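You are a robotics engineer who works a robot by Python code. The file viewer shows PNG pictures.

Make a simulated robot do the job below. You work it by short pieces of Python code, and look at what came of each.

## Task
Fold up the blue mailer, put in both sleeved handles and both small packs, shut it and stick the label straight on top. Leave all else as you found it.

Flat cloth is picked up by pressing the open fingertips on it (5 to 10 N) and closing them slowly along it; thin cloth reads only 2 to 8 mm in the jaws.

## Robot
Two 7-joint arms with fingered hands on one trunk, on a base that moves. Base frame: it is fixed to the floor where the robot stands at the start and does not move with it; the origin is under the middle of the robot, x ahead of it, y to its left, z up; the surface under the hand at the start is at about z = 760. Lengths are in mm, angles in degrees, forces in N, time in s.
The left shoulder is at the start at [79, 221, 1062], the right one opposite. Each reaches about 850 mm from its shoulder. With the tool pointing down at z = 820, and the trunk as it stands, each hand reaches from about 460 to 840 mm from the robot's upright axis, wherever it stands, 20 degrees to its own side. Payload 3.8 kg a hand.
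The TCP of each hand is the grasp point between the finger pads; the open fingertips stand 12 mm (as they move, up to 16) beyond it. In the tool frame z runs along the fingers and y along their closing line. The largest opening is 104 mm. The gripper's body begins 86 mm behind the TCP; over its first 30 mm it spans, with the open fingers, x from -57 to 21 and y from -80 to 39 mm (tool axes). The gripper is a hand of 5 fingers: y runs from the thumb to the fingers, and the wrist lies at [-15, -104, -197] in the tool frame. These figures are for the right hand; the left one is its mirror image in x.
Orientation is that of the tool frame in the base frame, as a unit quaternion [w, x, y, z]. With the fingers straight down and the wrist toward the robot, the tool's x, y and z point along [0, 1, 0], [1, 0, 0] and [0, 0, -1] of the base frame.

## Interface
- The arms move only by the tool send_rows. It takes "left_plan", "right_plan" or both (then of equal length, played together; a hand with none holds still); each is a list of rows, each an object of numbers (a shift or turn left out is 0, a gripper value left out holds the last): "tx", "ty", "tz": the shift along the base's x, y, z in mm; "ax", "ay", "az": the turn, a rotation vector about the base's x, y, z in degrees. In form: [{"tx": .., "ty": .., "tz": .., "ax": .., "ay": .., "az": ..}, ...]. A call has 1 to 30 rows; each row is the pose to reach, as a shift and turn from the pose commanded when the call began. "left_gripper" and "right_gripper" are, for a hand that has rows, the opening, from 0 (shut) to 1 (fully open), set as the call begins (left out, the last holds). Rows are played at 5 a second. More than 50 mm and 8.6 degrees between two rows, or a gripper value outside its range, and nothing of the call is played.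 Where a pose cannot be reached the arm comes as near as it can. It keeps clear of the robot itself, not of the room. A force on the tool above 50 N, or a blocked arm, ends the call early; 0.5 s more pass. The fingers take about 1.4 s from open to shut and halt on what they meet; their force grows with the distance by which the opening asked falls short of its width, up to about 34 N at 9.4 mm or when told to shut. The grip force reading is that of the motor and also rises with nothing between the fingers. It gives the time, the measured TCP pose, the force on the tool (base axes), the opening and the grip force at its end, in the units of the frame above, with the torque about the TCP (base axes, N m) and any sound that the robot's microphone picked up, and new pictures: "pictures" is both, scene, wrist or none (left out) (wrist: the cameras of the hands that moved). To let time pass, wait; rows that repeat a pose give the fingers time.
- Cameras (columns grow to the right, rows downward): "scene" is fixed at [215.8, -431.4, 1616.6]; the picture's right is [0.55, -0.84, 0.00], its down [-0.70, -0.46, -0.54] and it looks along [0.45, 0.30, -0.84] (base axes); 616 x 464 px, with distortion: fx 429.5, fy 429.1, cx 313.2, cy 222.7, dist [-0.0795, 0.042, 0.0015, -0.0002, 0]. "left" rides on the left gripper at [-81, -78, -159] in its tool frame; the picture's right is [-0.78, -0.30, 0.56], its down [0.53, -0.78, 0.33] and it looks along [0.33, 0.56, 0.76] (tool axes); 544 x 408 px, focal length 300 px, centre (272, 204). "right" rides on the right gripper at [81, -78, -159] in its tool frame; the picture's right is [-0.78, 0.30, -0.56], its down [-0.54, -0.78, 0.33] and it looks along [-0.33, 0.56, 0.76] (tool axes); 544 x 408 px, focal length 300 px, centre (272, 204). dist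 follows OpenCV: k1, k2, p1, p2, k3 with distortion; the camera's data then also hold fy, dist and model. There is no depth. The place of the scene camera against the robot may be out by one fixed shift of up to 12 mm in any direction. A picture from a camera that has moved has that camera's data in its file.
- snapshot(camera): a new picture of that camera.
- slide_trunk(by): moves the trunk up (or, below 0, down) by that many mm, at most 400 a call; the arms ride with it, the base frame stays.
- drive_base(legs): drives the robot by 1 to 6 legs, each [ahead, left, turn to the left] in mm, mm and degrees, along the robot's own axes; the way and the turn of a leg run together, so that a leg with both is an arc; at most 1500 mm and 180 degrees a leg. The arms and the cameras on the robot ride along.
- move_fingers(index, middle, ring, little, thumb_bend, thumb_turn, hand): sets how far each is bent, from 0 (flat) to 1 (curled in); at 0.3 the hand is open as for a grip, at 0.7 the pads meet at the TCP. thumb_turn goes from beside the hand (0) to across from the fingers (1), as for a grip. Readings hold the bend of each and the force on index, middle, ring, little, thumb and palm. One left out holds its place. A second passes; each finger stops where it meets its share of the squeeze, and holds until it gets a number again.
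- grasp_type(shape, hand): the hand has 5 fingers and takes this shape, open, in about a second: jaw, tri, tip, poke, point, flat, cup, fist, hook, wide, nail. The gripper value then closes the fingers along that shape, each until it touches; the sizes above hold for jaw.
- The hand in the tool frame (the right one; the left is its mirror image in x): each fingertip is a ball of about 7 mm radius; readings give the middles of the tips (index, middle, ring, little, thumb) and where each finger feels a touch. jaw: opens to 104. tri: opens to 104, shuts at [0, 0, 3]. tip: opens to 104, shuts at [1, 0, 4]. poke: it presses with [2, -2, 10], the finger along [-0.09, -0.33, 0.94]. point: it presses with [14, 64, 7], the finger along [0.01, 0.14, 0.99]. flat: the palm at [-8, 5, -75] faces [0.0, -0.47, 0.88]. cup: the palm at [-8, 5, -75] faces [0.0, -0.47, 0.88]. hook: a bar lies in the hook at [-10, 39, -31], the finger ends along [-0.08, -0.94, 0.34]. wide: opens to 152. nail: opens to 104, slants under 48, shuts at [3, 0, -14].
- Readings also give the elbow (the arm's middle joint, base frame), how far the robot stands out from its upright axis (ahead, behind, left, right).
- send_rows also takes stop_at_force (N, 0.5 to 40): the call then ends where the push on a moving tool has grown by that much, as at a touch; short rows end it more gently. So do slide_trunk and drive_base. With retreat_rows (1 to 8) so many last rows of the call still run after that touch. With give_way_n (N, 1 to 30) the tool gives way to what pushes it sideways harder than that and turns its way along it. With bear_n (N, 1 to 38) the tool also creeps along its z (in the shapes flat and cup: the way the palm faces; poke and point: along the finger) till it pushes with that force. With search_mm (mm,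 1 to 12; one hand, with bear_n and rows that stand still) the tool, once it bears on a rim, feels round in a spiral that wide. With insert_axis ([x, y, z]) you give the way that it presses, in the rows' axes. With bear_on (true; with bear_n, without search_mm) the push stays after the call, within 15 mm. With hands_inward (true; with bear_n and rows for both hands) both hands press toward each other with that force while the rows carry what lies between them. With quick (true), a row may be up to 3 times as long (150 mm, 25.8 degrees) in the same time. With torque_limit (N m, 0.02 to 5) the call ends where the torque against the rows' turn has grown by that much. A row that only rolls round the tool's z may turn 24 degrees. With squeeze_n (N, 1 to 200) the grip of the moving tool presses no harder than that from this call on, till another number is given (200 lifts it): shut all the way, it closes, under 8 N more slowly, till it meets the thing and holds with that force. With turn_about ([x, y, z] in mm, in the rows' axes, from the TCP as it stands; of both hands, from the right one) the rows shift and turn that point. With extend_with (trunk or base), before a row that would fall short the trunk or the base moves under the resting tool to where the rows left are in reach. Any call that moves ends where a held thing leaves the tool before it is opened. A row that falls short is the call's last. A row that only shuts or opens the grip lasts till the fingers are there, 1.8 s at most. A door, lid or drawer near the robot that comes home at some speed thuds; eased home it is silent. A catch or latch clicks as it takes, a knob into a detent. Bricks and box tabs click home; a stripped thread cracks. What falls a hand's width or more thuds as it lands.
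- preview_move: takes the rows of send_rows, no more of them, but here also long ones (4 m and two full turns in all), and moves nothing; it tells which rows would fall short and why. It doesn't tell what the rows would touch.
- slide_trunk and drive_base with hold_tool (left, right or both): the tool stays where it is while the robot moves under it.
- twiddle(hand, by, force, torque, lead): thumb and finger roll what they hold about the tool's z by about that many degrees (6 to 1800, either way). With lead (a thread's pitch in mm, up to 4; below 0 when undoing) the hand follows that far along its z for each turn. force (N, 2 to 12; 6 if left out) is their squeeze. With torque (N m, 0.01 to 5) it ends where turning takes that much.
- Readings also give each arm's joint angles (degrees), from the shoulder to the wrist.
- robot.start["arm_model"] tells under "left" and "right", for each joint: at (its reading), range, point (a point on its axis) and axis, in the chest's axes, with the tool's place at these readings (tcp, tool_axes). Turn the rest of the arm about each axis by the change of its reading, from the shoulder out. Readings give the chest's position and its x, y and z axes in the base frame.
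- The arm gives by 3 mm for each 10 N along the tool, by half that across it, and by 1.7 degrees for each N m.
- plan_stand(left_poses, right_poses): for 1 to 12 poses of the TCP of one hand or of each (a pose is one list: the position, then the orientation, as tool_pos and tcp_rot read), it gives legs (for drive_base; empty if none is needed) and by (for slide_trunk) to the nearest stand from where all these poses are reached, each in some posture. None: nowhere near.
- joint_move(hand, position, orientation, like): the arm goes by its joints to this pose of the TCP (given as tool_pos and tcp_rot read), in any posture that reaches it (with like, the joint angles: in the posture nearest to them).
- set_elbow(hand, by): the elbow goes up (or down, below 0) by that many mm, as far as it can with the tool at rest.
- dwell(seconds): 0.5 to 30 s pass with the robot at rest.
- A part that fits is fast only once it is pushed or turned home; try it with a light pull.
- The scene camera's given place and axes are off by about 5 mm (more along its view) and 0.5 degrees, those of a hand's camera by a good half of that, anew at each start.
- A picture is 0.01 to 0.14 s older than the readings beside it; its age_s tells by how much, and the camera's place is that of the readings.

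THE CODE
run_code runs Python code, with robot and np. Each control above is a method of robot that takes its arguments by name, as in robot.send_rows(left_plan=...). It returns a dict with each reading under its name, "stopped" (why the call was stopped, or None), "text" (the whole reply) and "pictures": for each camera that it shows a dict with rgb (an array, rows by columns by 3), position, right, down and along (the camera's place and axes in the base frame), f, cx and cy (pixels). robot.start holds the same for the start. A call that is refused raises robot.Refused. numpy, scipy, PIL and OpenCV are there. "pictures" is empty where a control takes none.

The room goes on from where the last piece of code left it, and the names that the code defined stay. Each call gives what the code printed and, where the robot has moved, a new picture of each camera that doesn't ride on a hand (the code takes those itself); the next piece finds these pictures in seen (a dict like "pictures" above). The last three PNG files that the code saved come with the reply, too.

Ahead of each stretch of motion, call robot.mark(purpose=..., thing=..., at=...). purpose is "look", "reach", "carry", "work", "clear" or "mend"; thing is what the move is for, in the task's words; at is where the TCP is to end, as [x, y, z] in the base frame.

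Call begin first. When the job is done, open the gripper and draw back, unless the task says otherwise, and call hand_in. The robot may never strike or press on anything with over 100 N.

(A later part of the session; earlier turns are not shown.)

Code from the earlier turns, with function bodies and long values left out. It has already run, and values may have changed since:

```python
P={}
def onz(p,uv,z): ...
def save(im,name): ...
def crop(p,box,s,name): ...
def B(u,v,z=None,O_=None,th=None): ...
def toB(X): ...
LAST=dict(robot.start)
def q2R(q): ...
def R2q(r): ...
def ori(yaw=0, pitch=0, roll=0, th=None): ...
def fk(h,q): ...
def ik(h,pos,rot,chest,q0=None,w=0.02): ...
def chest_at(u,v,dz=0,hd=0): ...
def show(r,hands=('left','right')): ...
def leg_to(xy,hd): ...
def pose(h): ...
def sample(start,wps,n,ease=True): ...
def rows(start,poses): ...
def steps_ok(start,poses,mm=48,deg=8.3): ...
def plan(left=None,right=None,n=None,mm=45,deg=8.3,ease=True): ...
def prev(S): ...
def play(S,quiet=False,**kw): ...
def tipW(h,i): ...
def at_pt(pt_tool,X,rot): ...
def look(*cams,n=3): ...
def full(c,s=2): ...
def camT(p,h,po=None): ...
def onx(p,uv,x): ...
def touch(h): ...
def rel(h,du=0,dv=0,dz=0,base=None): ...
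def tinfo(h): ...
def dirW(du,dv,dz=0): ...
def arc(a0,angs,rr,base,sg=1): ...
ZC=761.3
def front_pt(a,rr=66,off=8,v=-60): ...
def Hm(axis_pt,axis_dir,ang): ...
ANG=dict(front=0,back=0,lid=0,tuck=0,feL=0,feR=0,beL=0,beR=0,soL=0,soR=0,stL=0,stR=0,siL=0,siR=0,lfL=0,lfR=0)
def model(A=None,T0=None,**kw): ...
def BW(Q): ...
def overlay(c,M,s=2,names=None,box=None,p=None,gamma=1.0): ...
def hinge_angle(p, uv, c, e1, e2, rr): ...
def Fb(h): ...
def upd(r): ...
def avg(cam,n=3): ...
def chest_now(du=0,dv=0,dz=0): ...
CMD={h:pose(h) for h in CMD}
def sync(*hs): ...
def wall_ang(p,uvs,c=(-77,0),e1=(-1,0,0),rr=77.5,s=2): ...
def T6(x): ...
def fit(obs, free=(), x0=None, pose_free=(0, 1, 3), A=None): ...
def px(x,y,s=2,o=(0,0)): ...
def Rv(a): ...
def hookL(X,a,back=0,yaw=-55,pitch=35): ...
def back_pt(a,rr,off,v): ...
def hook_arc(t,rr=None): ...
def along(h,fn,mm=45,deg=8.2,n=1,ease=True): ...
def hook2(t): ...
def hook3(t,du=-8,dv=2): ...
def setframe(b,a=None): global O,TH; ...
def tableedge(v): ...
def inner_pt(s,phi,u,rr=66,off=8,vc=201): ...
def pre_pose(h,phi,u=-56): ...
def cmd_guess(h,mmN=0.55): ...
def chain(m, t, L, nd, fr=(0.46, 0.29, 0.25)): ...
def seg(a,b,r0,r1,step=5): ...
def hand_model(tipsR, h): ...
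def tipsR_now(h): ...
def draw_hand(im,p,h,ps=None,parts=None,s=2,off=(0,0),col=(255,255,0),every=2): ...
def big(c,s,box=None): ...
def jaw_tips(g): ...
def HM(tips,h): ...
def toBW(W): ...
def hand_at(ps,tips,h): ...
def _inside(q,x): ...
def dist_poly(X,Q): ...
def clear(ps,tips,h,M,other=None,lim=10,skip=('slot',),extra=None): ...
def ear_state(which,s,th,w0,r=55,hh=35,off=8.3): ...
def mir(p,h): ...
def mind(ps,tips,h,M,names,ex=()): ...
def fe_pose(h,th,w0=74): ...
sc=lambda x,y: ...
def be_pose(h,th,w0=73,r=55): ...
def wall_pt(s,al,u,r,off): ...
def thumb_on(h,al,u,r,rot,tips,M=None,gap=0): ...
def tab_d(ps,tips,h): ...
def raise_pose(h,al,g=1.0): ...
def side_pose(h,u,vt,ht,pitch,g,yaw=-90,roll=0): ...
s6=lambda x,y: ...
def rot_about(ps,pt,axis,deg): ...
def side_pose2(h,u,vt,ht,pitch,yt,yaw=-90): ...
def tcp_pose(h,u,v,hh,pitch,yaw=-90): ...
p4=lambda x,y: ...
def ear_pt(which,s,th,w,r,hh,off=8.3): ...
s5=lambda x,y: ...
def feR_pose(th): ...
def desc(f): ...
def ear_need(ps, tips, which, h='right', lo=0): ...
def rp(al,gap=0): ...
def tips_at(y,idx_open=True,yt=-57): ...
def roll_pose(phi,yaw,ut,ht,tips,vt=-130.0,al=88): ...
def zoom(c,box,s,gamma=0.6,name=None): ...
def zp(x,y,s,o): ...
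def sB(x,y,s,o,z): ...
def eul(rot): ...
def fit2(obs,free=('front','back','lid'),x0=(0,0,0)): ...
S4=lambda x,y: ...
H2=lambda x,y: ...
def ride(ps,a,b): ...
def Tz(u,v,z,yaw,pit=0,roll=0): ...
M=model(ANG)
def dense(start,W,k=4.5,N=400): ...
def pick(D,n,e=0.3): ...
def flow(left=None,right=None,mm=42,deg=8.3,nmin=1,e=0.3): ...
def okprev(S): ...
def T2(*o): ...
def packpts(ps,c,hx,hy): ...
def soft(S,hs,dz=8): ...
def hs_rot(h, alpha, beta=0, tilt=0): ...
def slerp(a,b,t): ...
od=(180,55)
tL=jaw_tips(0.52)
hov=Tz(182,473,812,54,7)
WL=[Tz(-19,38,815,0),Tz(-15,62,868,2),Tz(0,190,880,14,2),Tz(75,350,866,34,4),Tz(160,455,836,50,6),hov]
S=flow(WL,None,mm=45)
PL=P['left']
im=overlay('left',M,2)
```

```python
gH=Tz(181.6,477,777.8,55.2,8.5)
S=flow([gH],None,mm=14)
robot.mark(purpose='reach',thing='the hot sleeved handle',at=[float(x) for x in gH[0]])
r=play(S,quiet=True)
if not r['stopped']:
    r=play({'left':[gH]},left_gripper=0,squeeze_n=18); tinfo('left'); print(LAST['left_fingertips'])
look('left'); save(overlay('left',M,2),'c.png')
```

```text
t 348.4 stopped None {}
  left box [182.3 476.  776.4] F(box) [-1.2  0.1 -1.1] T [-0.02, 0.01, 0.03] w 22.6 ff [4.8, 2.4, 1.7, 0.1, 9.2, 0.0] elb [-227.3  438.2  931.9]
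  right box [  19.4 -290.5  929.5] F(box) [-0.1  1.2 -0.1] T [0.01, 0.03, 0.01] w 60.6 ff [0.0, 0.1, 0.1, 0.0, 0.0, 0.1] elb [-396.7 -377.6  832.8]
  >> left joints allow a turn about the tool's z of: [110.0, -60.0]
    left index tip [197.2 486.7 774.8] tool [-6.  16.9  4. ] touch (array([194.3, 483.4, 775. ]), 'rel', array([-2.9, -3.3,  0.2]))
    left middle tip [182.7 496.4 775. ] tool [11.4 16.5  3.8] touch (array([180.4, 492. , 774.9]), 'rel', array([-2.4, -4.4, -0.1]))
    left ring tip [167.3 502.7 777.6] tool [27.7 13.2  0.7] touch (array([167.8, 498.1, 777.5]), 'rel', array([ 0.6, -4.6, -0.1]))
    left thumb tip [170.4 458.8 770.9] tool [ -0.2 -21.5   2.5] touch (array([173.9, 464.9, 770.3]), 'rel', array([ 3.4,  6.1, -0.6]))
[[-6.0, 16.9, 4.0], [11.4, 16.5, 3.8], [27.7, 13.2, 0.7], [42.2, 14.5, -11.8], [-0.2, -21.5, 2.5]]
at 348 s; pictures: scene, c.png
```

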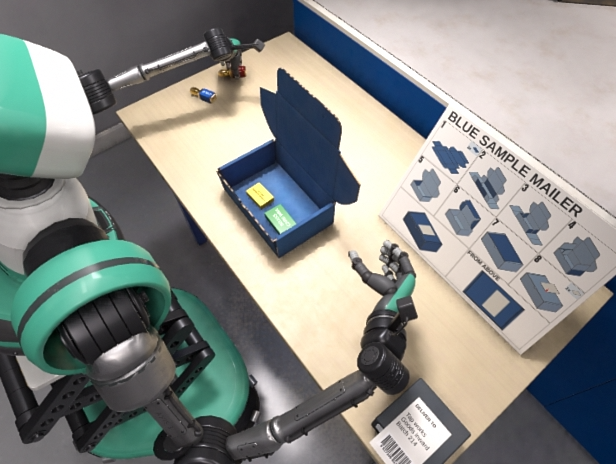

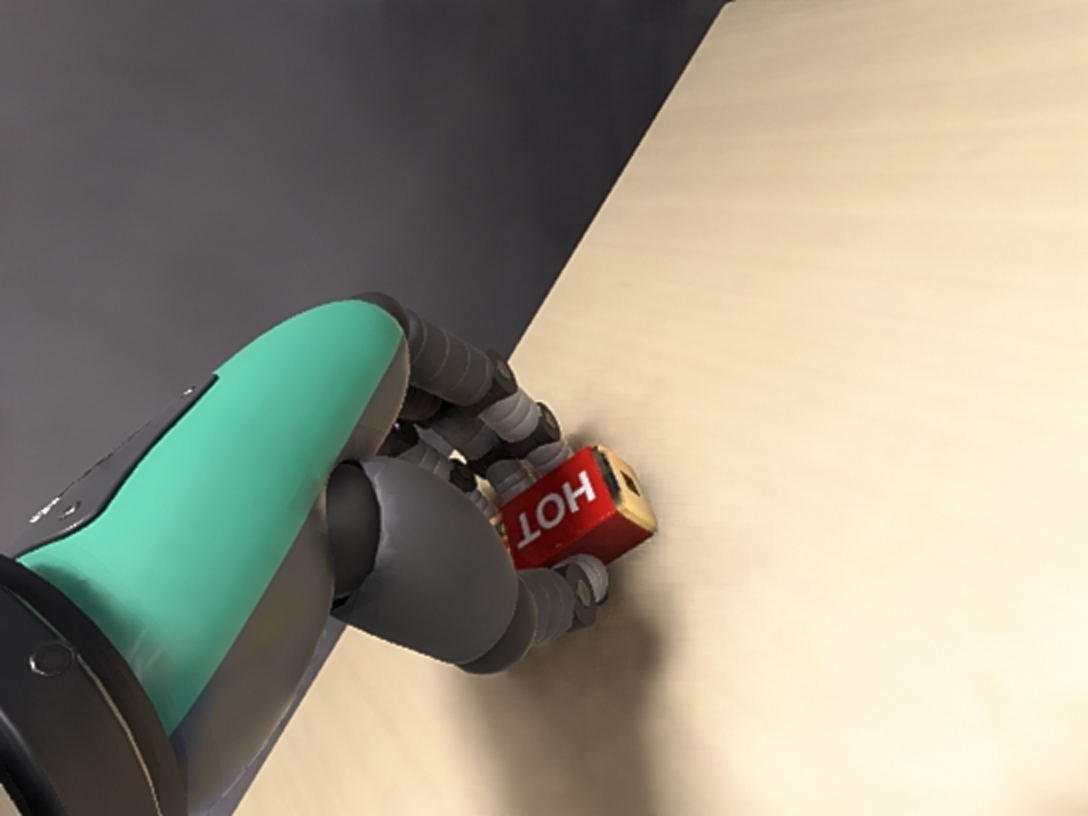

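```python
tL=tipsR_now('left')
pH=Tz(33.5,-58,779.3,0,12.5)
pH1=Tz(33,-58,790,0,12.5)
WL=[Tz(179,475,808,54,8.5),Tz(120,405,858,42,9),Tz(25,250,882,20,10),Tz(2,95,884,5,11),Tz(14,-25,862,0,12),Tz(28,-55,820,0,12.5),pH1]
S=flow(WL,None,mm=42,e=0.45)
def hpts(ps): return np.array([toB(ps[0]+ps[1].apply([x,y,14])) for x in (-30,60) for y in (-15,11)])
for a in S['left']:
    q=hpts(a); print(toB(a[0]),clear(a,tL,'left',M,other=hand_at(pose('right'),tipsR_now('right'),'right'),lim=20),'| v %.0f..%.0f u %.0f..%.0f h %.0f'%(q[:,1].min(),q[:,1].max(),q[:,0].min(),q[:,0].max(),q[:,2].min()-ZC))
print(clear(pH,tL,'left',M,lim=12))
okprev(S)
```

```text
[180.3 476.  799.5]  | v 448..521 u 124..212 h 22
[173.8 469.7 820.6]  | v 441..516 u 118..205 h 43
[160.7 455.  835. ]  | v 426..504 u 107..192 h 58
[144.  435.2 846.5]  | v 405..486 u 92..175 h 69
[125.1 411.8 855.9]  | v 381..465 u 75..155 h 78
[105.6 385.7 863.3]  | v 354..441 u 58..135 h 86
[ 84.6 357.  869.8]  | v 325..414 u 40..112 h 92
[ 64.1 326.9 875.1]  | v 295..385 u 23..91 h 98
[ 44.7 294.2 879.2]  | v 262..354 u 8..70 h 102
[ 28.4 259.3 881.7]  | v 227..320 u -5..52 h 104
[ 16.5 221.3 882.7]  | v 189..283 u -12..38 h 105
[  8.6 183.1 883.3]  | v 151..245 u -16..28 h 106
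[  3.7 143.2 883.8]  | v 112..205 u -17..21 h 106
[  2.  103.3 884. ]  | v 72..164 u -16..18 h 106
[  2.7  63.6 882.4]  | v 33..124 u -13..18 h 104
[  4.6  28.6 877.4]  | v -2..89 u -9..19 h 99
[  9.   -5.5 869.3]  | v -36..55 u -3..23 h 91
[ 17.3 -33.5 856.1]  | v -63..27 u 6..31 h 78
[ 24.7 -49.6 834.5] back:middle 19 lid:middle 13 | v -80..10 u 13..38 h 56
[ 29.7 -56.7 810.5] back:middle 8 lid:middle 7 | v -87..3 u 18..43 h 32
[ 33. -58. 790.] base:thumb 13 back:middle 3 lid:middle 3 table:thumb 15 | v -88..2 u 21..47 h 12
base:thumb 3 back:middle 1 lid:middle 7 table:thumb 4
21 rows: every row is in reach
at 348 s; pictures: scene
```

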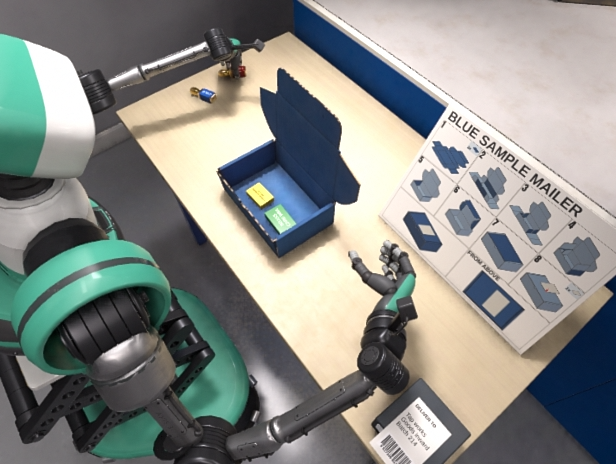

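```python
pH1=Tz(31.5,-58,792,0,13.5)
WL=[Tz(179,475,808,54,8.5),Tz(120,405,858,42,9),Tz(25,250,882,20,10),Tz(2,95,884,5,11),Tz(14,-25,862,0,12.5),Tz(27,-55,820,0,13.5),pH1]
S=flow(WL,None,mm=42,e=0.5)
robot.mark(purpose='carry',thing='the hot sleeved handle into the mailer',at=[float(x) for x in Tz(32.5,-58,779,0)[0]])
r=play(S); tinfo('left')
look('left','right',n=4); save(overlay('left',M,2,gamma=0.7),'c.png'); save(overlay('right',M,3,None,(100,220,330,408),gamma=0.7),'b.png')
```

```text
t 353.3 stopped None {}
  left box [ 31.7 -58.2 790.3] F(box) [-0.4 -0.  -2.8] T [-0.04, 0.03, 0.0] w 19.2 ff [9.3, 5.6, 5.7, 0.0, 16.9, 0.0] elb [-169.5  273.   887.4]
  right box [  19.6 -290.7  929.5] F(box) [-0.8  0.   0.9] T [0.01, 0.02, 0.0] w 60.6 ff [0.0, 0.0, 0.0, 0.0, 0.0, 0.1] elb [-396.  -379.4  831.8]
  >> left joints allow a turn about the tool's z of: [240.0, -40.0]
    left index tip [ 49.  -64.3 790.3] tool [-6.  16.9  4. ] touch (array([ 44.3, -64.4, 790.5]), 'rel', array([-4.8, -0.1,  0.2]))
    left middle tip [ 49.8 -47.3 790.3] tool [11.  17.5  4.2] touch (array([ 45.2, -47.1, 790.2]), 'rel', array([-4.6,  0.2, -0.1]))
    left ring tip [ 42.5 -30.8 792.3] tool [27.4 10.8  0.5] touch (array([ 43.5, -34.9, 792. ]), 'rel', array([ 1. , -4. , -0.3]))
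    left thumb tip [ 14.1 -58.  782.5] tool [  0.1 -18.9   3.5] touch (array([ 18.4, -56.8, 784.1]), 'rel', array([4.2, 1.2, 1.6]))
at 353 s; pictures: scene, c.png, b.png
```

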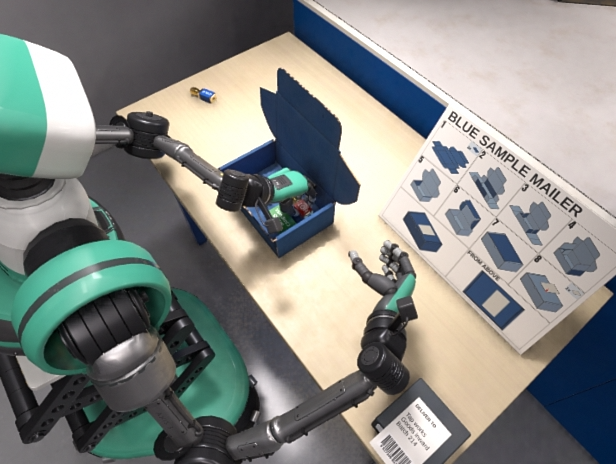

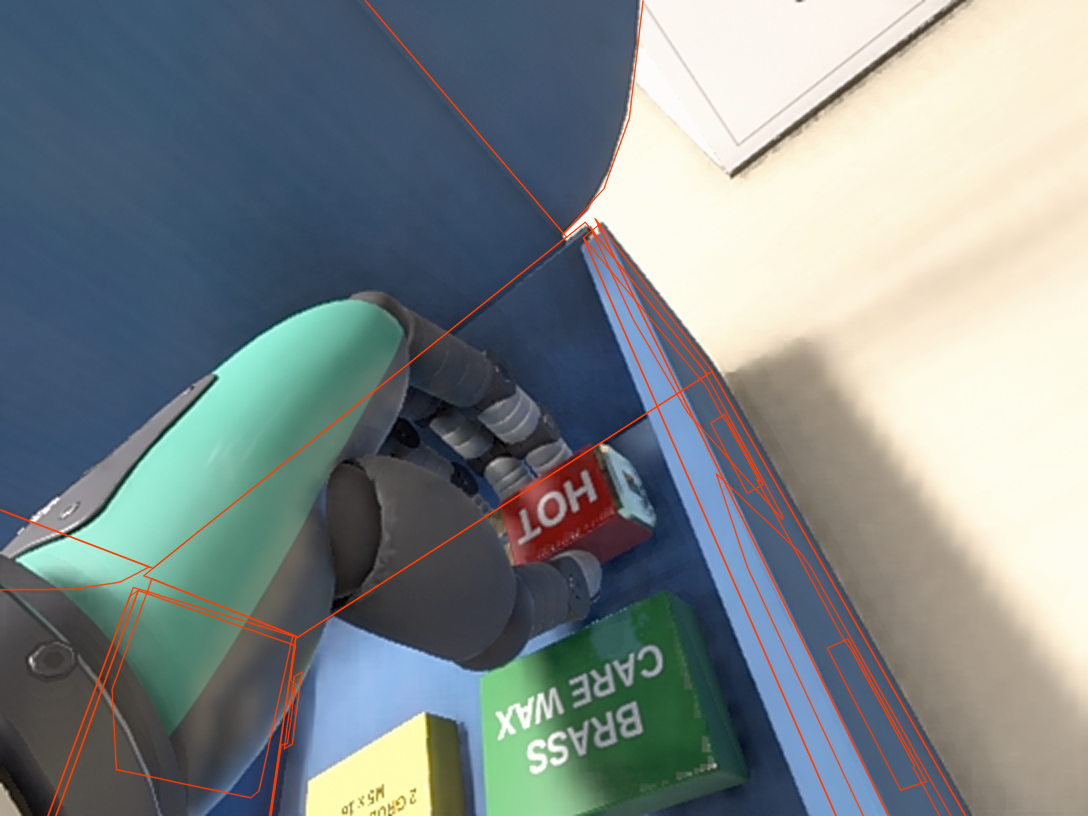

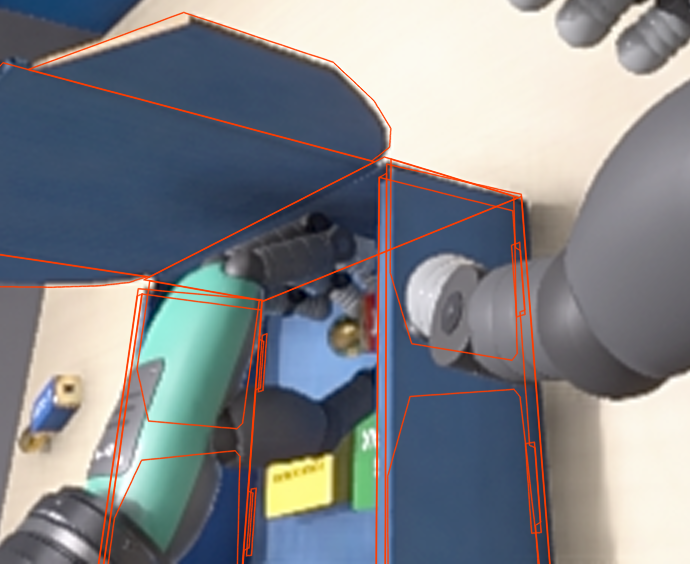

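```python
rr=[Tz(31.5,-58,z,0,13) for z in (787,783,780.5,778.5)]
r=play({'left':rr},stop_at_force=3.5); tinfo('left')
Fz=LAST['left_force'][2]; print(Fz, toB(CMD['left'][0]))
if Fz>-1.0:
    hovC=Tz(53.8,436.6,812,22,7)
    WL=[Tz(29,-58,805,0,13),Tz(20,-35,858,0,12),Tz(6,70,884,4,11),Tz(12,260,876,13,9),Tz(44,410,838,20,7.5),hovC]
    S=flow(WL,None,mm=45); S['left']=[CMD['left']]+S['left']
    print([ (np.round(toB(a[0])[1]),clear(a,jaw_tips(0.31),'left',M,lim=8)) for a in S['left'] if clear(a,jaw_tips(0.31),'left',M,lim=8)])
    if okprev(S):
        robot.mark(purpose='reach',thing='the cold sleeved handle',at=[float(x) for x in hovC[0]])
        k=7
        r=play({'left':S['left'][:1]+S['left'][1:]},left_gripper=0.31)
        look('scene','left','right',n=5)
        save(overlay('left',M,2,gamma=0.9),'c.png'); save(overlay('right',M,3,None,(100,220,330,408),gamma=0.7),'b.png')
```

```text
t 354.8 stopped stopped in row 4 (left hand): the force on the tool changed by as much as was asked; the commanded pose now lies on the row's line, as far along as the tool got {}
  left box [ 33.9 -58.1 781.4] F(box) [ 0.2  0.9 -0.7] T [-0.02, 0.0, 0.01] w 19.3 ff [10.1, 6.4, 5.3, 0.0, 17.4, 0.0] elb [-174.4  275.8  880.7]
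  right box [  19.4 -290.5  929.5] F(box) [0.1 0.3 0.2] T [0.04, 0.0, 0.0] w 60.6 ff [0.0, 0.1, 0.0, 0.0, 0.0, 0.1] elb [-396.  -379.4  831.8]
  >> left joints allow a turn about the tool's z of: [230.0, -40.0]
  >> stopped in row 4 (left hand): the force on the tool changed by as much as was asked; the commanded pose now lies on the row's line, as far along as the tool got
    left index tip [ 51.2 -64.2 781.3] tool [-6.  16.9  4. ] touch (array([ 47.2, -64. , 781.2]), 'rel', array([-4.1,  0.2, -0.1]))
    left middle tip [ 52.  -47.2 781.2] tool [11.  17.5  4.2] touch (array([ 46.7, -46.4, 780.3]), 'rel', array([-5.2,  0.8, -0.9]))
    left ring tip [ 44.7 -30.8 783.2] tool [27.4 10.8  0.5] touch (array([ 44. , -35.7, 783.9]), 'rel', array([-0.7, -4.9,  0.7]))
    left thumb tip [ 16.3 -58.  773.8] tool [  0.1 -18.9   3.5] touch (array([ 21. , -57.5, 775.2]), 'rel', array([4.7, 0.5, 1.4]))
-0.7 [ 33.9 -58.1 781.4]
[(np.float64(-58.0), 'base:thumb 4 back:middle -2 lid:ring 2 table:thumb 5'), (np.float64(-58.0), 'back:middle 5 lid:middle 5')]
17 rows: every row is in reach
t 359.5 stopped None {}
  left box [ 54.5 437.8 811.5] F(box) [-0.1 -0.1  0.3] T [-0.02, 0.02, -0.01] w 33.1 ff [0.1, 0.0, 0.1, 0.0, 0.0, 0.0] elb [-370.2  536.  1020.4]
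  right box [  19.5 -290.4  929.6] F(box) [-0.8 -1.8 -0.4] T [0.0, 0.02, 0.0] w 60.6 ff [0.1, 0.1, 0.0, 0.0, 0.0, 0.0] elb [-399.5 -376.3  830.9]
  >> left joints allow a turn about the tool's z of: [210.0, -120.0]
at 359 s; pictures: scene, c.png, b.png
```

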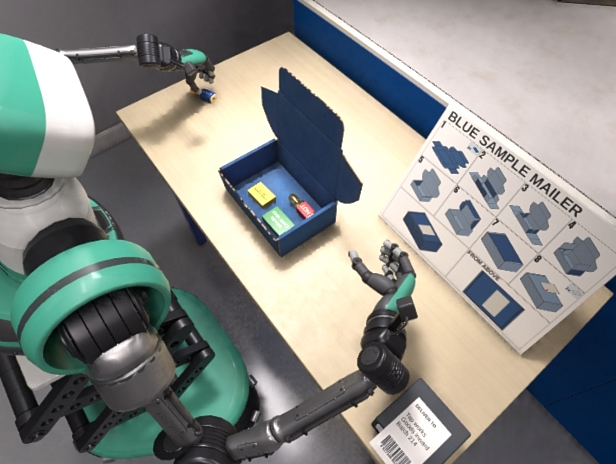

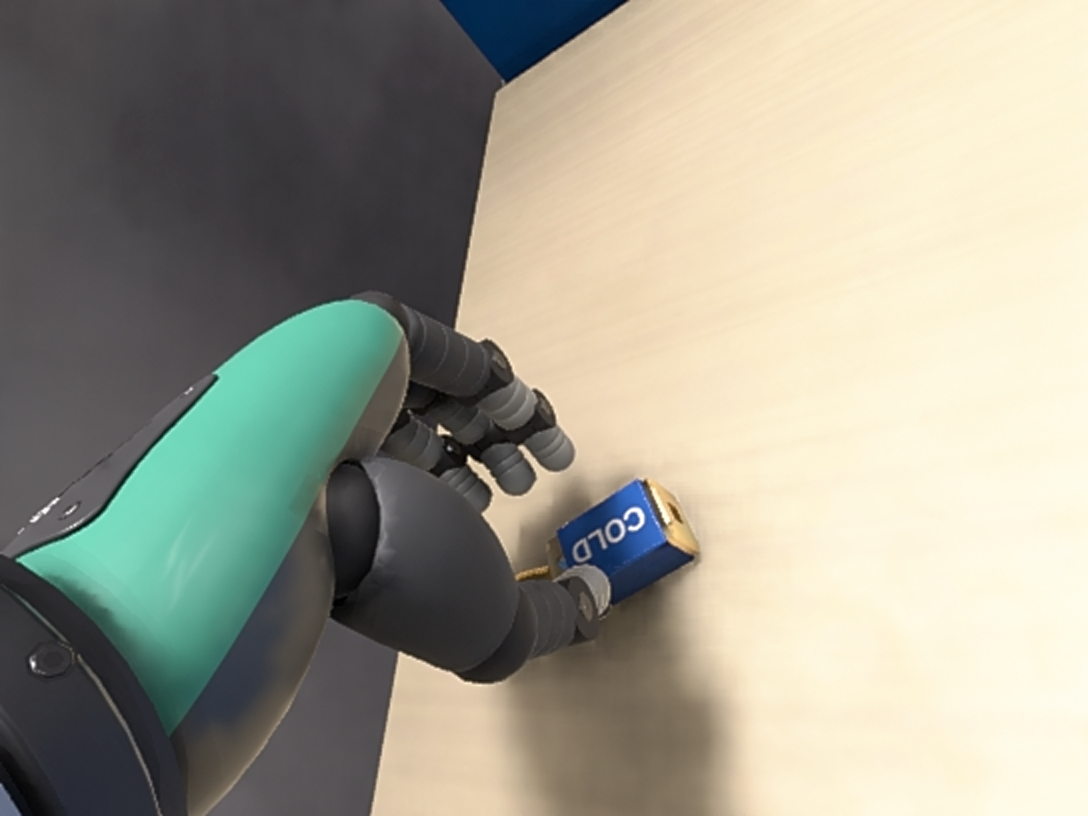

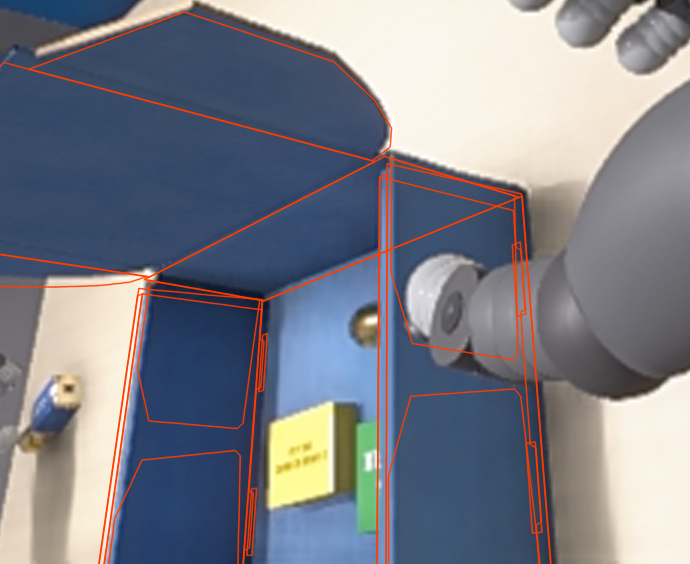

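```python
PL=P['left']
for z in (781,784):
    q=np.array([toB(onz(PL,H2(x,y),z))[:2] for x,y in ((640,478),(558,528),(668,540))]); d=q[0]-q[1]
    print(z,np.round(q,1).tolist(),'c',(q[1]+q[2])/2,'yaw',np.degrees(np.arctan2(d[1],d[0]))+90)
print(toB(onz(PL,H2(692,558),760.7)))
q=np.array([toB(onz(PL,H2(x,y),782))[:2] for x,y in ((640,478),(558,528),(668,540))]); c=(q[1]+q[2])/2; d=q[0]-q[1]; yw=np.degrees(np.arctan2(d[1],d[0]))+90
gC=Tz(c[0]-5*np.sin(np.radians(yw)),c[1]+5*np.cos(np.radians(yw)),777.8,yw,8.5)
print(toB(gC[0]),yw)
S=flow([gC],None,mm=12)
robot.mark(purpose='reach',thing='the cold sleeved handle',at=[float(x) for x in gC[0]])
r=play(S,quiet=True,left_gripper=0.5)
if not r['stopped']:
    r=play({'left':[gC]},left_gripper=0,squeeze_n=18); tinfo('left'); print(LAST['left_fingertips'])
look('scene','left','right',n=5); save(overlay('left',M,2),'c.png')
M2=model(ANG,T6([4.5,0,0,0,0,0]))
save(overlay('scene',M2,6,['base','front','back','lid','lf','so'],(205,60,375,270)),'a.png')
save(overlay('right',M2,3,['base','front','back','lid','lf','so'],(0,210,330,408),gamma=0.7),'b.png')
```

```text
781 [[76.6, 423.4], [62.3, 458.1], [52.9, 413.0]] c [ 57.6 435.5] yaw 22.402165113646802
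784 [[75.2, 421.8], [61.1, 455.9], [52.0, 411.5]] c [ 56.6 433.7] yaw 22.40216511364673
[ 52.1 413.7 760.7]
[ 55.3 439.5 777.8] 22.40216511364663
t 362.6 stopped None {}
  left box [ 55.  439.9 777.1] F(box) [-0.9 -0.2  0.3] T [-0.03, 0.0, 0.02] w 22.6 ff [5.2, 1.6, 0.9, 0.0, 8.0, 0.0] elb [-370.7  531.2 1005.9]
  right box [  19.4 -290.4  929.6] F(box) [ 0.7 -0.7  0.6] T [0.01, 0.0, 0.0] w 60.6 ff [0.1, 0.0, 0.0, 0.0, 0.0, 0.0] elb [-399.5 -376.3  830.9]
  >> left joints allow a turn about the tool's z of: [210.0, -70.0]
    left index tip [ 73.7 441.3 775.8] tool [-5.8 17.5  3.9] touch (array([ 69.3, 438.6, 775.8]), 'rel', array([-4.4, -2.7,  0.1]))
    left middle tip [ 66.7 456.8 775.6] tool [11.2 16.9  4. ] touch (array([ 62.1, 455. , 775.9]), 'rel', array([-4.6, -1.8,  0.3]))
    left ring tip [ 56.1 470.4 778.8] tool [27.8 12.8  0.2] touch (array([ 55.9, 464. , 778.3]), 'rel', array([-0.3, -6.4, -0.5]))
    left thumb tip [ 35.9 432.1 770.6] tool [  0.1 -21.3   3.4] touch (array([ 42.1, 433.5, 771.1]), 'rel', array([6.3, 1.4, 0.4]))
[[-5.8, 17.5, 3.9], [11.2, 16.9, 4.0], [27.8, 12.8, 0.2], [42.5, 17.1, -12.4], [0.1, -21.3, 3.4]]
at 363 s; pictures: scene, c.png, a.png, b.png
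```

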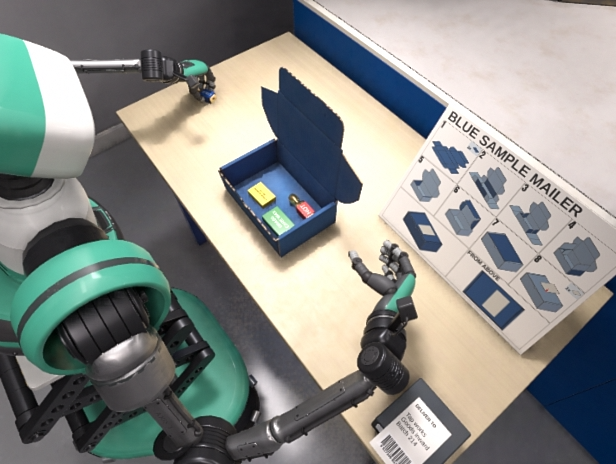

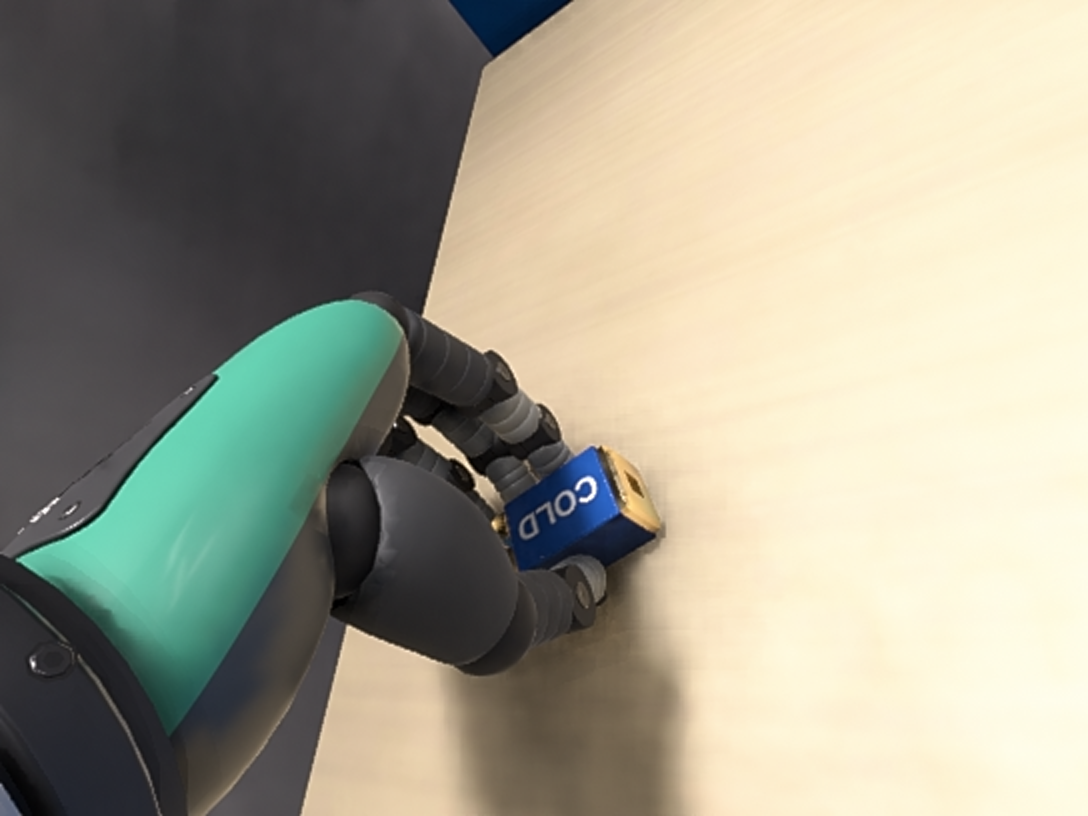

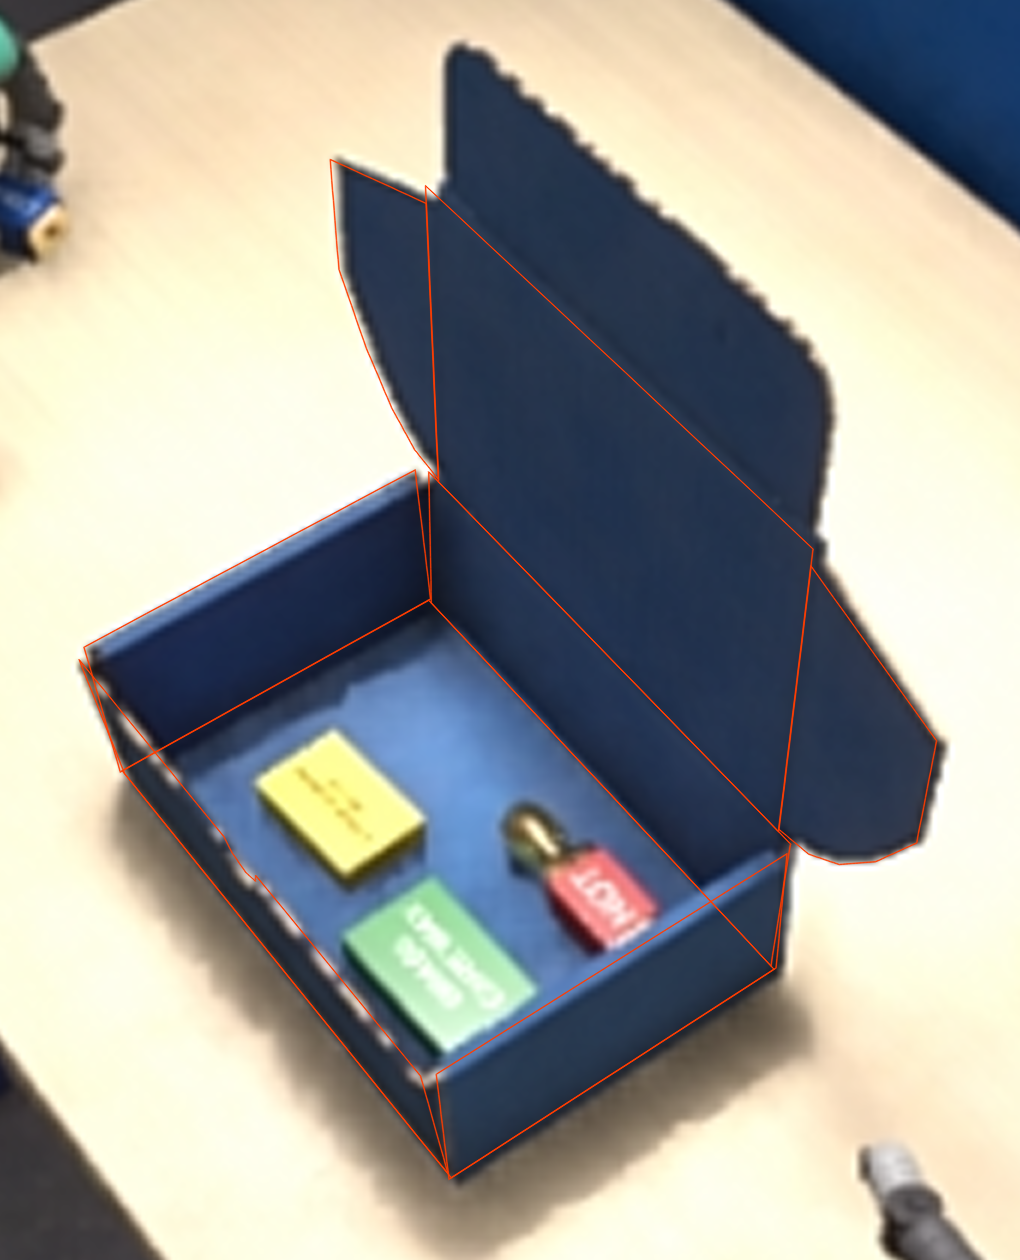

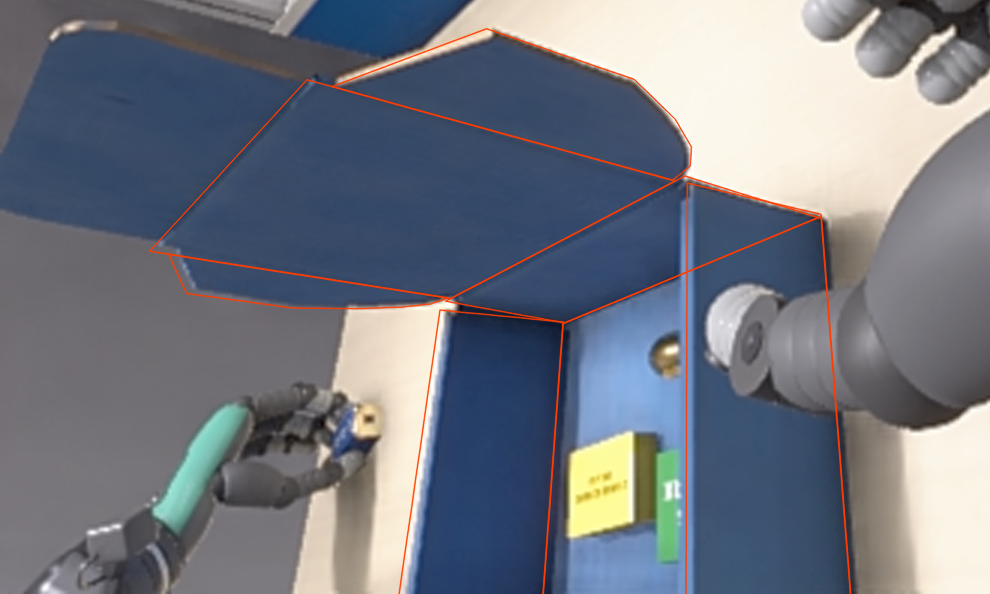

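```python
setframe(np.array([5,-2,0,0,0,0])); M=model(ANG); sp=P['scene']; oe=(205,60)
print('hot tip',sB(513,808,6,oe,775),'yellow',[sB(x,y,6,oe,777)[:2] for x,y in ((333,730),(424,818))])
tL=tipsR_now('left')
p0=toB(CMD['left'][0])
WL=[Tz(p0[0]-3,p0[1]-2,808,22,8.5),Tz(25,385,858,17,9),Tz(4,270,882,9,10),Tz(2,140,884,3,11),Tz(12,58,858,0,12.5),Tz(25,37,820,0,13.5),Tz(28.5,36,790,0,13.5)]
S=flow(WL,None,mm=40,e=0.5)
for a in S['left']:
    q=hpts(a); print(toB(a[0]),clear(a,tL,'left',M,lim=20),'| v %.0f..%.0f u %.0f..%.0f h %.0f'%(q[:,1].min(),q[:,1].max(),q[:,0].min(),q[:,0].max(),q[:,2].min()-ZC))
okprev(S)
```

```text
frame [667.3 -38.1] -19.56
hot tip [ 35.2  -1.1 775. ] yellow [array([-1.4, 74.9]), array([ 3.1, 15.1])]
[ 49.1 440.7 796.2]  | v 408..501 u 15..72 h 19
[ 45.1 436.4 817.6]  | v 404..497 u 11..68 h 40
[ 38.  421.1 836.1]  | v 389..482 u 5..60 h 59
[ 29.  397.3 852.2]  | v 365..458 u -2..51 h 75
[ 20.5 369.  863.8]  | v 337..430 u -8..41 h 86
[ 13.1 335.3 873.2]  | v 303..397 u -13..33 h 96
[  7.3 299.2 879.7]  | v 267..361 u -16..26 h 102
[  3.2 260.7 882.3]  | v 229..322 u -18..21 h 105
[  0.9 221.6 883.2]  | v 190..283 u -18..18 h 105
[  0.3 181.9 883.8]  | v 151..243 u -17..16 h 106
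[  1.8 142.9 884. ]  | v 112..204 u -14..17 h 106
[  4.3 108.  879.7]  | v 78..168 u -9..19 h 102
[  7.7  76.5 868.7]  | v 46..137 u -4..22 h 91
[ 14.8  51.5 851.8]  | v 22..112 u 3..29 h 74
[ 22.6  39.4 830.6] back:middle 19 lid:middle 16 | v 9..99 u 11..37 h 52
[ 26.7  36.2 807.8] back:middle 12 lid:middle 11 | v 6..96 u 15..41 h 29
[ 28.5  36.  790. ] base:thumb 12 back:middle 8 lid:middle 8 table:thumb 14 | v 6..96 u 17..42 h 12
17 rows: every row is in reach
at 363 s; pictures: scene
```

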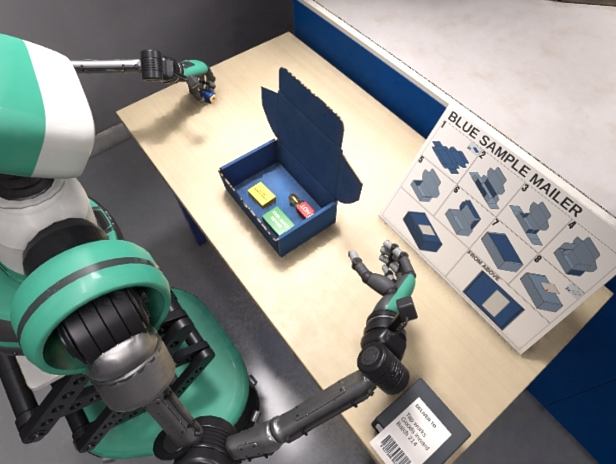

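```python
WL=[Tz(p0[0]-3,p0[1]-2,808,22,8.5),Tz(25,385,858,17,9),Tz(4,270,882,9,10),Tz(2,130,885,3,11),Tz(12,48,862,0,12.5),Tz(25,34,820,0,13.5),Tz(29,34,789,0,13.5)]
S=flow(WL,None,mm=40,e=0.5)
print([(round(hpts(a)[:,1].max()),round(hpts(a)[:,2].min()-ZC)) for a in S['left'][9:]])
robot.mark(purpose='carry',thing='the cold sleeved handle into the mailer',at=[float(x) for x in Tz(29,34,780,0)[0]])
r=play(S); tinfo('left')
if not r['stopped'] and LAST['left_force'][2]<-1.5:
    rr=[Tz(29,34,z,0,13) for z in (785,782,780,778.5)]
    r=play({'left':rr},stop_at_force=3.5); tinfo('left')
look('left','right',n=4); save(overlay('left',M,2,gamma=0.7),'c.png'); save(overlay('right',M,3,None,(100,220,330,408),gamma=0.7),'b.png')
```

```text
[(258, 106), (220, 107), (184, 107), (150, 102), (120, 91), (101, 72), (95, 48), (94, 28), (94, 11)]
t 367.2 stopped None {}
  left box [ 27.7  33.3 789.8] F(box) [ 0.3  0.4 -2.3] T [-0.01, -0.02, 0.02] w 18.4 ff [11.3, 4.7, 0.9, 0.0, 16.7, 0.0] elb [-210.9  354.9  876.6]
  right box [  14.6 -288.5  929.5] F(box) [ 0.8 -0.1 -0.6] T [0.01, 0.0, -0.01] w 60.6 ff [0.0, 0.1, 0.0, 0.0, 0.0, 0.1] elb [-401.7 -379.   830.4]
  >> left joints allow a turn about the tool's z of: [240.0, -60.0]
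    left index tip [ 45.3  26.6 789.9] tool [-6.7 17.1  4. ] touch (array([ 39.9,  25.9, 789.4]), 'rel', array([-5.3, -0.7, -0.5]))
    left middle tip [ 45.8  44.7 790.6] tool [11.4 17.8  3.4] touch (array([ 40.6,  44.7, 789.7]), 'rel', array([-5.2, -0. , -0.9]))
    left ring tip [ 39.9  61.2 792.1] tool [27.9 12.4  0.6] touch (array([ 37.4,  58.7, 789.8]), 'rel', array([-2.4, -2.5, -2.2]))
    left thumb tip [  9.7  33.4 782.6] tool [  0.1 -19.2   2.8] touch (array([ 15.6,  33. , 782.4]), 'rel', array([ 5.9, -0.4, -0.2]))
t 368.6 stopped stopped in row 4 (left hand): the force on the tool changed by as much as was asked; the commanded pose now lies on the row's line, as far along as the tool got {}
  left box [ 28.5  33.7 782.2] F(box) [ 0.4 -0.2 -0.5] T [0.04, 0.0, -0.04] w 17.5 ff [11.4, 4.7, 1.2, 0.0, 16.9, 0.1] elb [-212.2  353.2  876.7]
  right box [  14.4 -288.5  929.4] F(box) [ 0.  -0.1  0. ] T [-0.06, 0.02, -0.03] w 60.6 ff [0.1, 0.1, 0.1, 0.1, 0.0, 0.0] elb [-401.7 -379.   830.4]
  >> left joints allow a turn about the tool's z of: [240.0, -60.0]
  >> stopped in row 4 (left hand): the force on the tool changed by as much as was asked; the commanded pose now lies on the row's line, as far along as the tool got
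    left index tip [ 45.9  26.7 781.1] tool [-7.1 16.7  4.9] touch (array([ 42.4,  26.3, 781.5]), 'rel', array([-3.5, -0.3,  0.4]))
    left middle tip [ 47.1  43.2 782.4] tool [ 9.5 18.2  4.1] touch (array([ 41.8,  43.6, 782.7]), 'rel', array([-5.3,  0.4,  0.3]))
    left ring tip [ 39.3  62.  783.7] tool [28.3 10.9  1.2] touch (array([ 35.5,  63.2, 782.4]), 'rel', array([-3.8,  1.2, -1.3]))
    left thumb tip [ 10.4  33.8 775.2] tool [  0.1 -19.2   2.8] touch (array([ 15.8,  33.2, 775. ]), 'rel', array([ 5.4, -0.6, -0.2]))
at 369 s; pictures: scene, c.png, b.png
```

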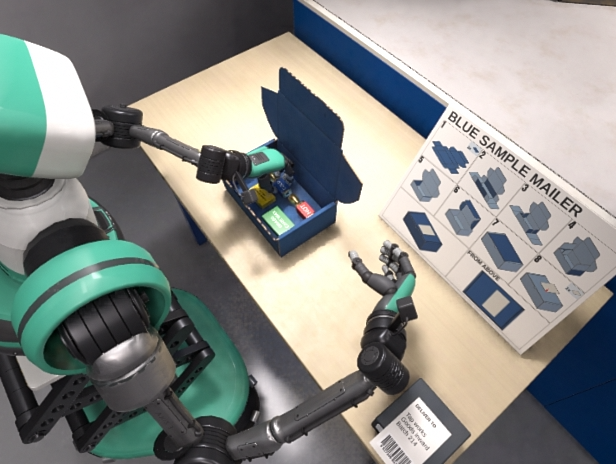

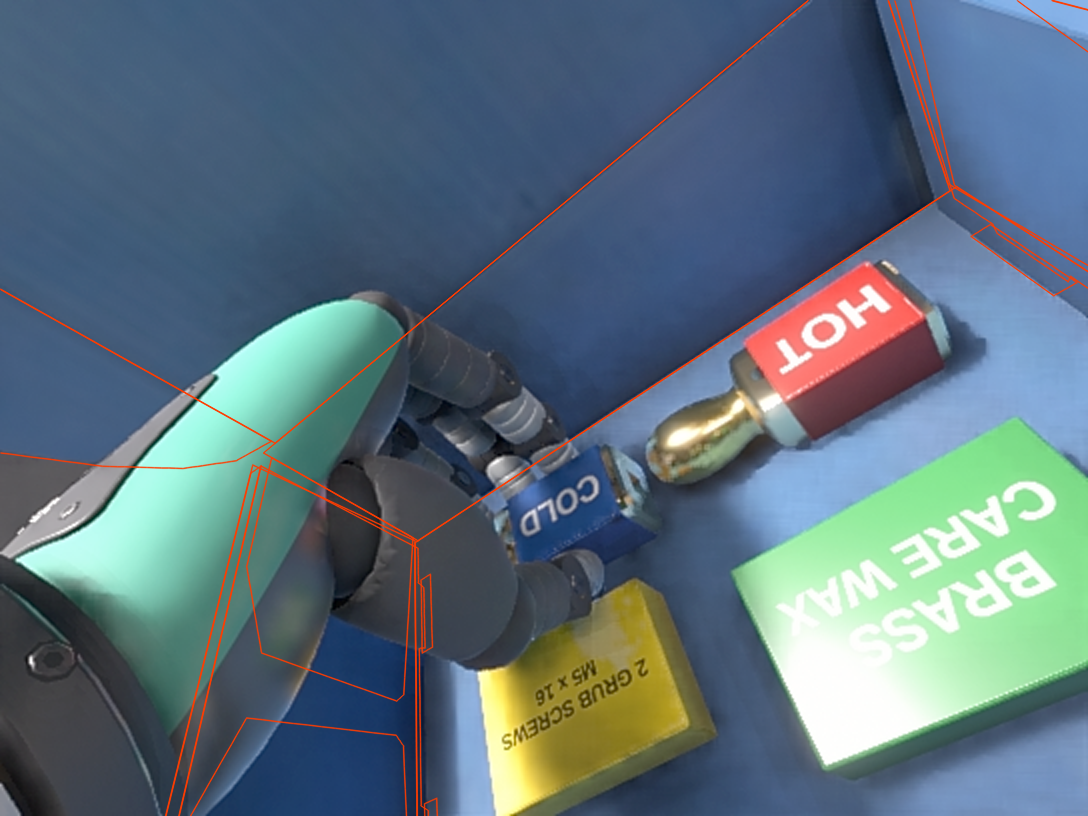

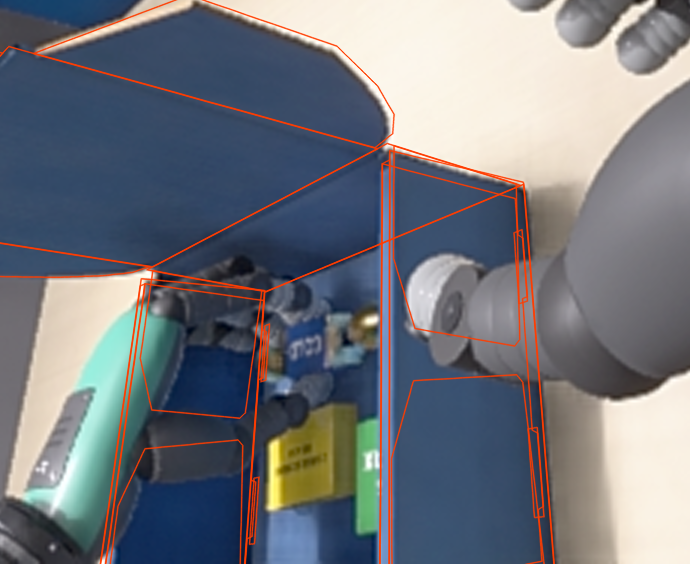

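```python
waitL=(B(15,288,930),hs_rot('left',17,20))
r0=ori(0,13)
WL=[Tz(27,34,806,0,13),(B(18,50,862),slerp(r0,waitL[1],0.1)),(B(0,150,903),slerp(r0,waitL[1],0.5)),waitL]
S=flow(WL,None,mm=40); S['left']=[CMD['left']]+S['left']
print([ (np.round(toB(a[0])[1]),clear(a,jaw_tips(0.31),'left',M,lim=14)) for a in S['left'] if clear(a,jaw_tips(0.31),'left',M,lim=14)])
if okprev(S):
    robot.mark(purpose='clear',thing='let go of the cold handle',at=[float(x) for x in waitL[0]])
    r=play(S,left_gripper=0.31)
    if not r['stopped']:
        robot.mark(purpose='reach',thing='the lid flaps of the mailer',at=[float(x) for x in waitL[0]])
        r=robot.grasp_type(shape='flat',hand='right'); upd(r)
        print(LAST['right_fingertips'],LAST['right_bend'])
look('scene','left','right',n=4)
save(overlay('left',M,2,gamma=0.8),'c.png'); save(overlay('right',M,2,gamma=0.8),'b.png')
save(overlay('scene',M,4,['base','front','back','lid','lf','so'],(150,50,450,330)),'a.png')
```

```text
[(np.float64(34.0), 'base:thumb 5 back:middle 3 lid:middle 6 table:thumb 6'), (np.float64(34.0), 'back:middle 7 lid:middle 7'), (np.float64(40.0), 'lid:middle 12')]
15 rows: every row is in reach
t 373.5 stopped None {}
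  left box [ 13.9 287.7 929.8] F(box) [ 0.7 -0.7 -1.5] T [0.0, 0.0, 0.01] w 32.9 ff [0.0, 0.0, 0.0, 0.1, 0.0, 0.1] elb [-425.1  454.9  855.6]
  right box [  14.3 -288.5  929.6] F(box) [ 0.  -0.1  0.4] T [-0.04, 0.0, 0.04] w 60.6 ff [0.1, 0.1, 0.0, 0.0, 0.0, 0.1] elb [-404.2 -378.5  829.8]
  >> left joints allow a turn about the tool's z of: [190.0, -150.0]
[[11.3, 94.3, -22.7], [-10.0, 101.1, -14.2], [-31.7, 91.6, -18.2], [-53.8, 73.5, -33.2], [46.2, 53.0, -46.9]] [0.02, 0.04, 0.06, 0.04, 0.73, 0.16]
at 374 s; pictures: scene, c.png, b.png, a.png
```

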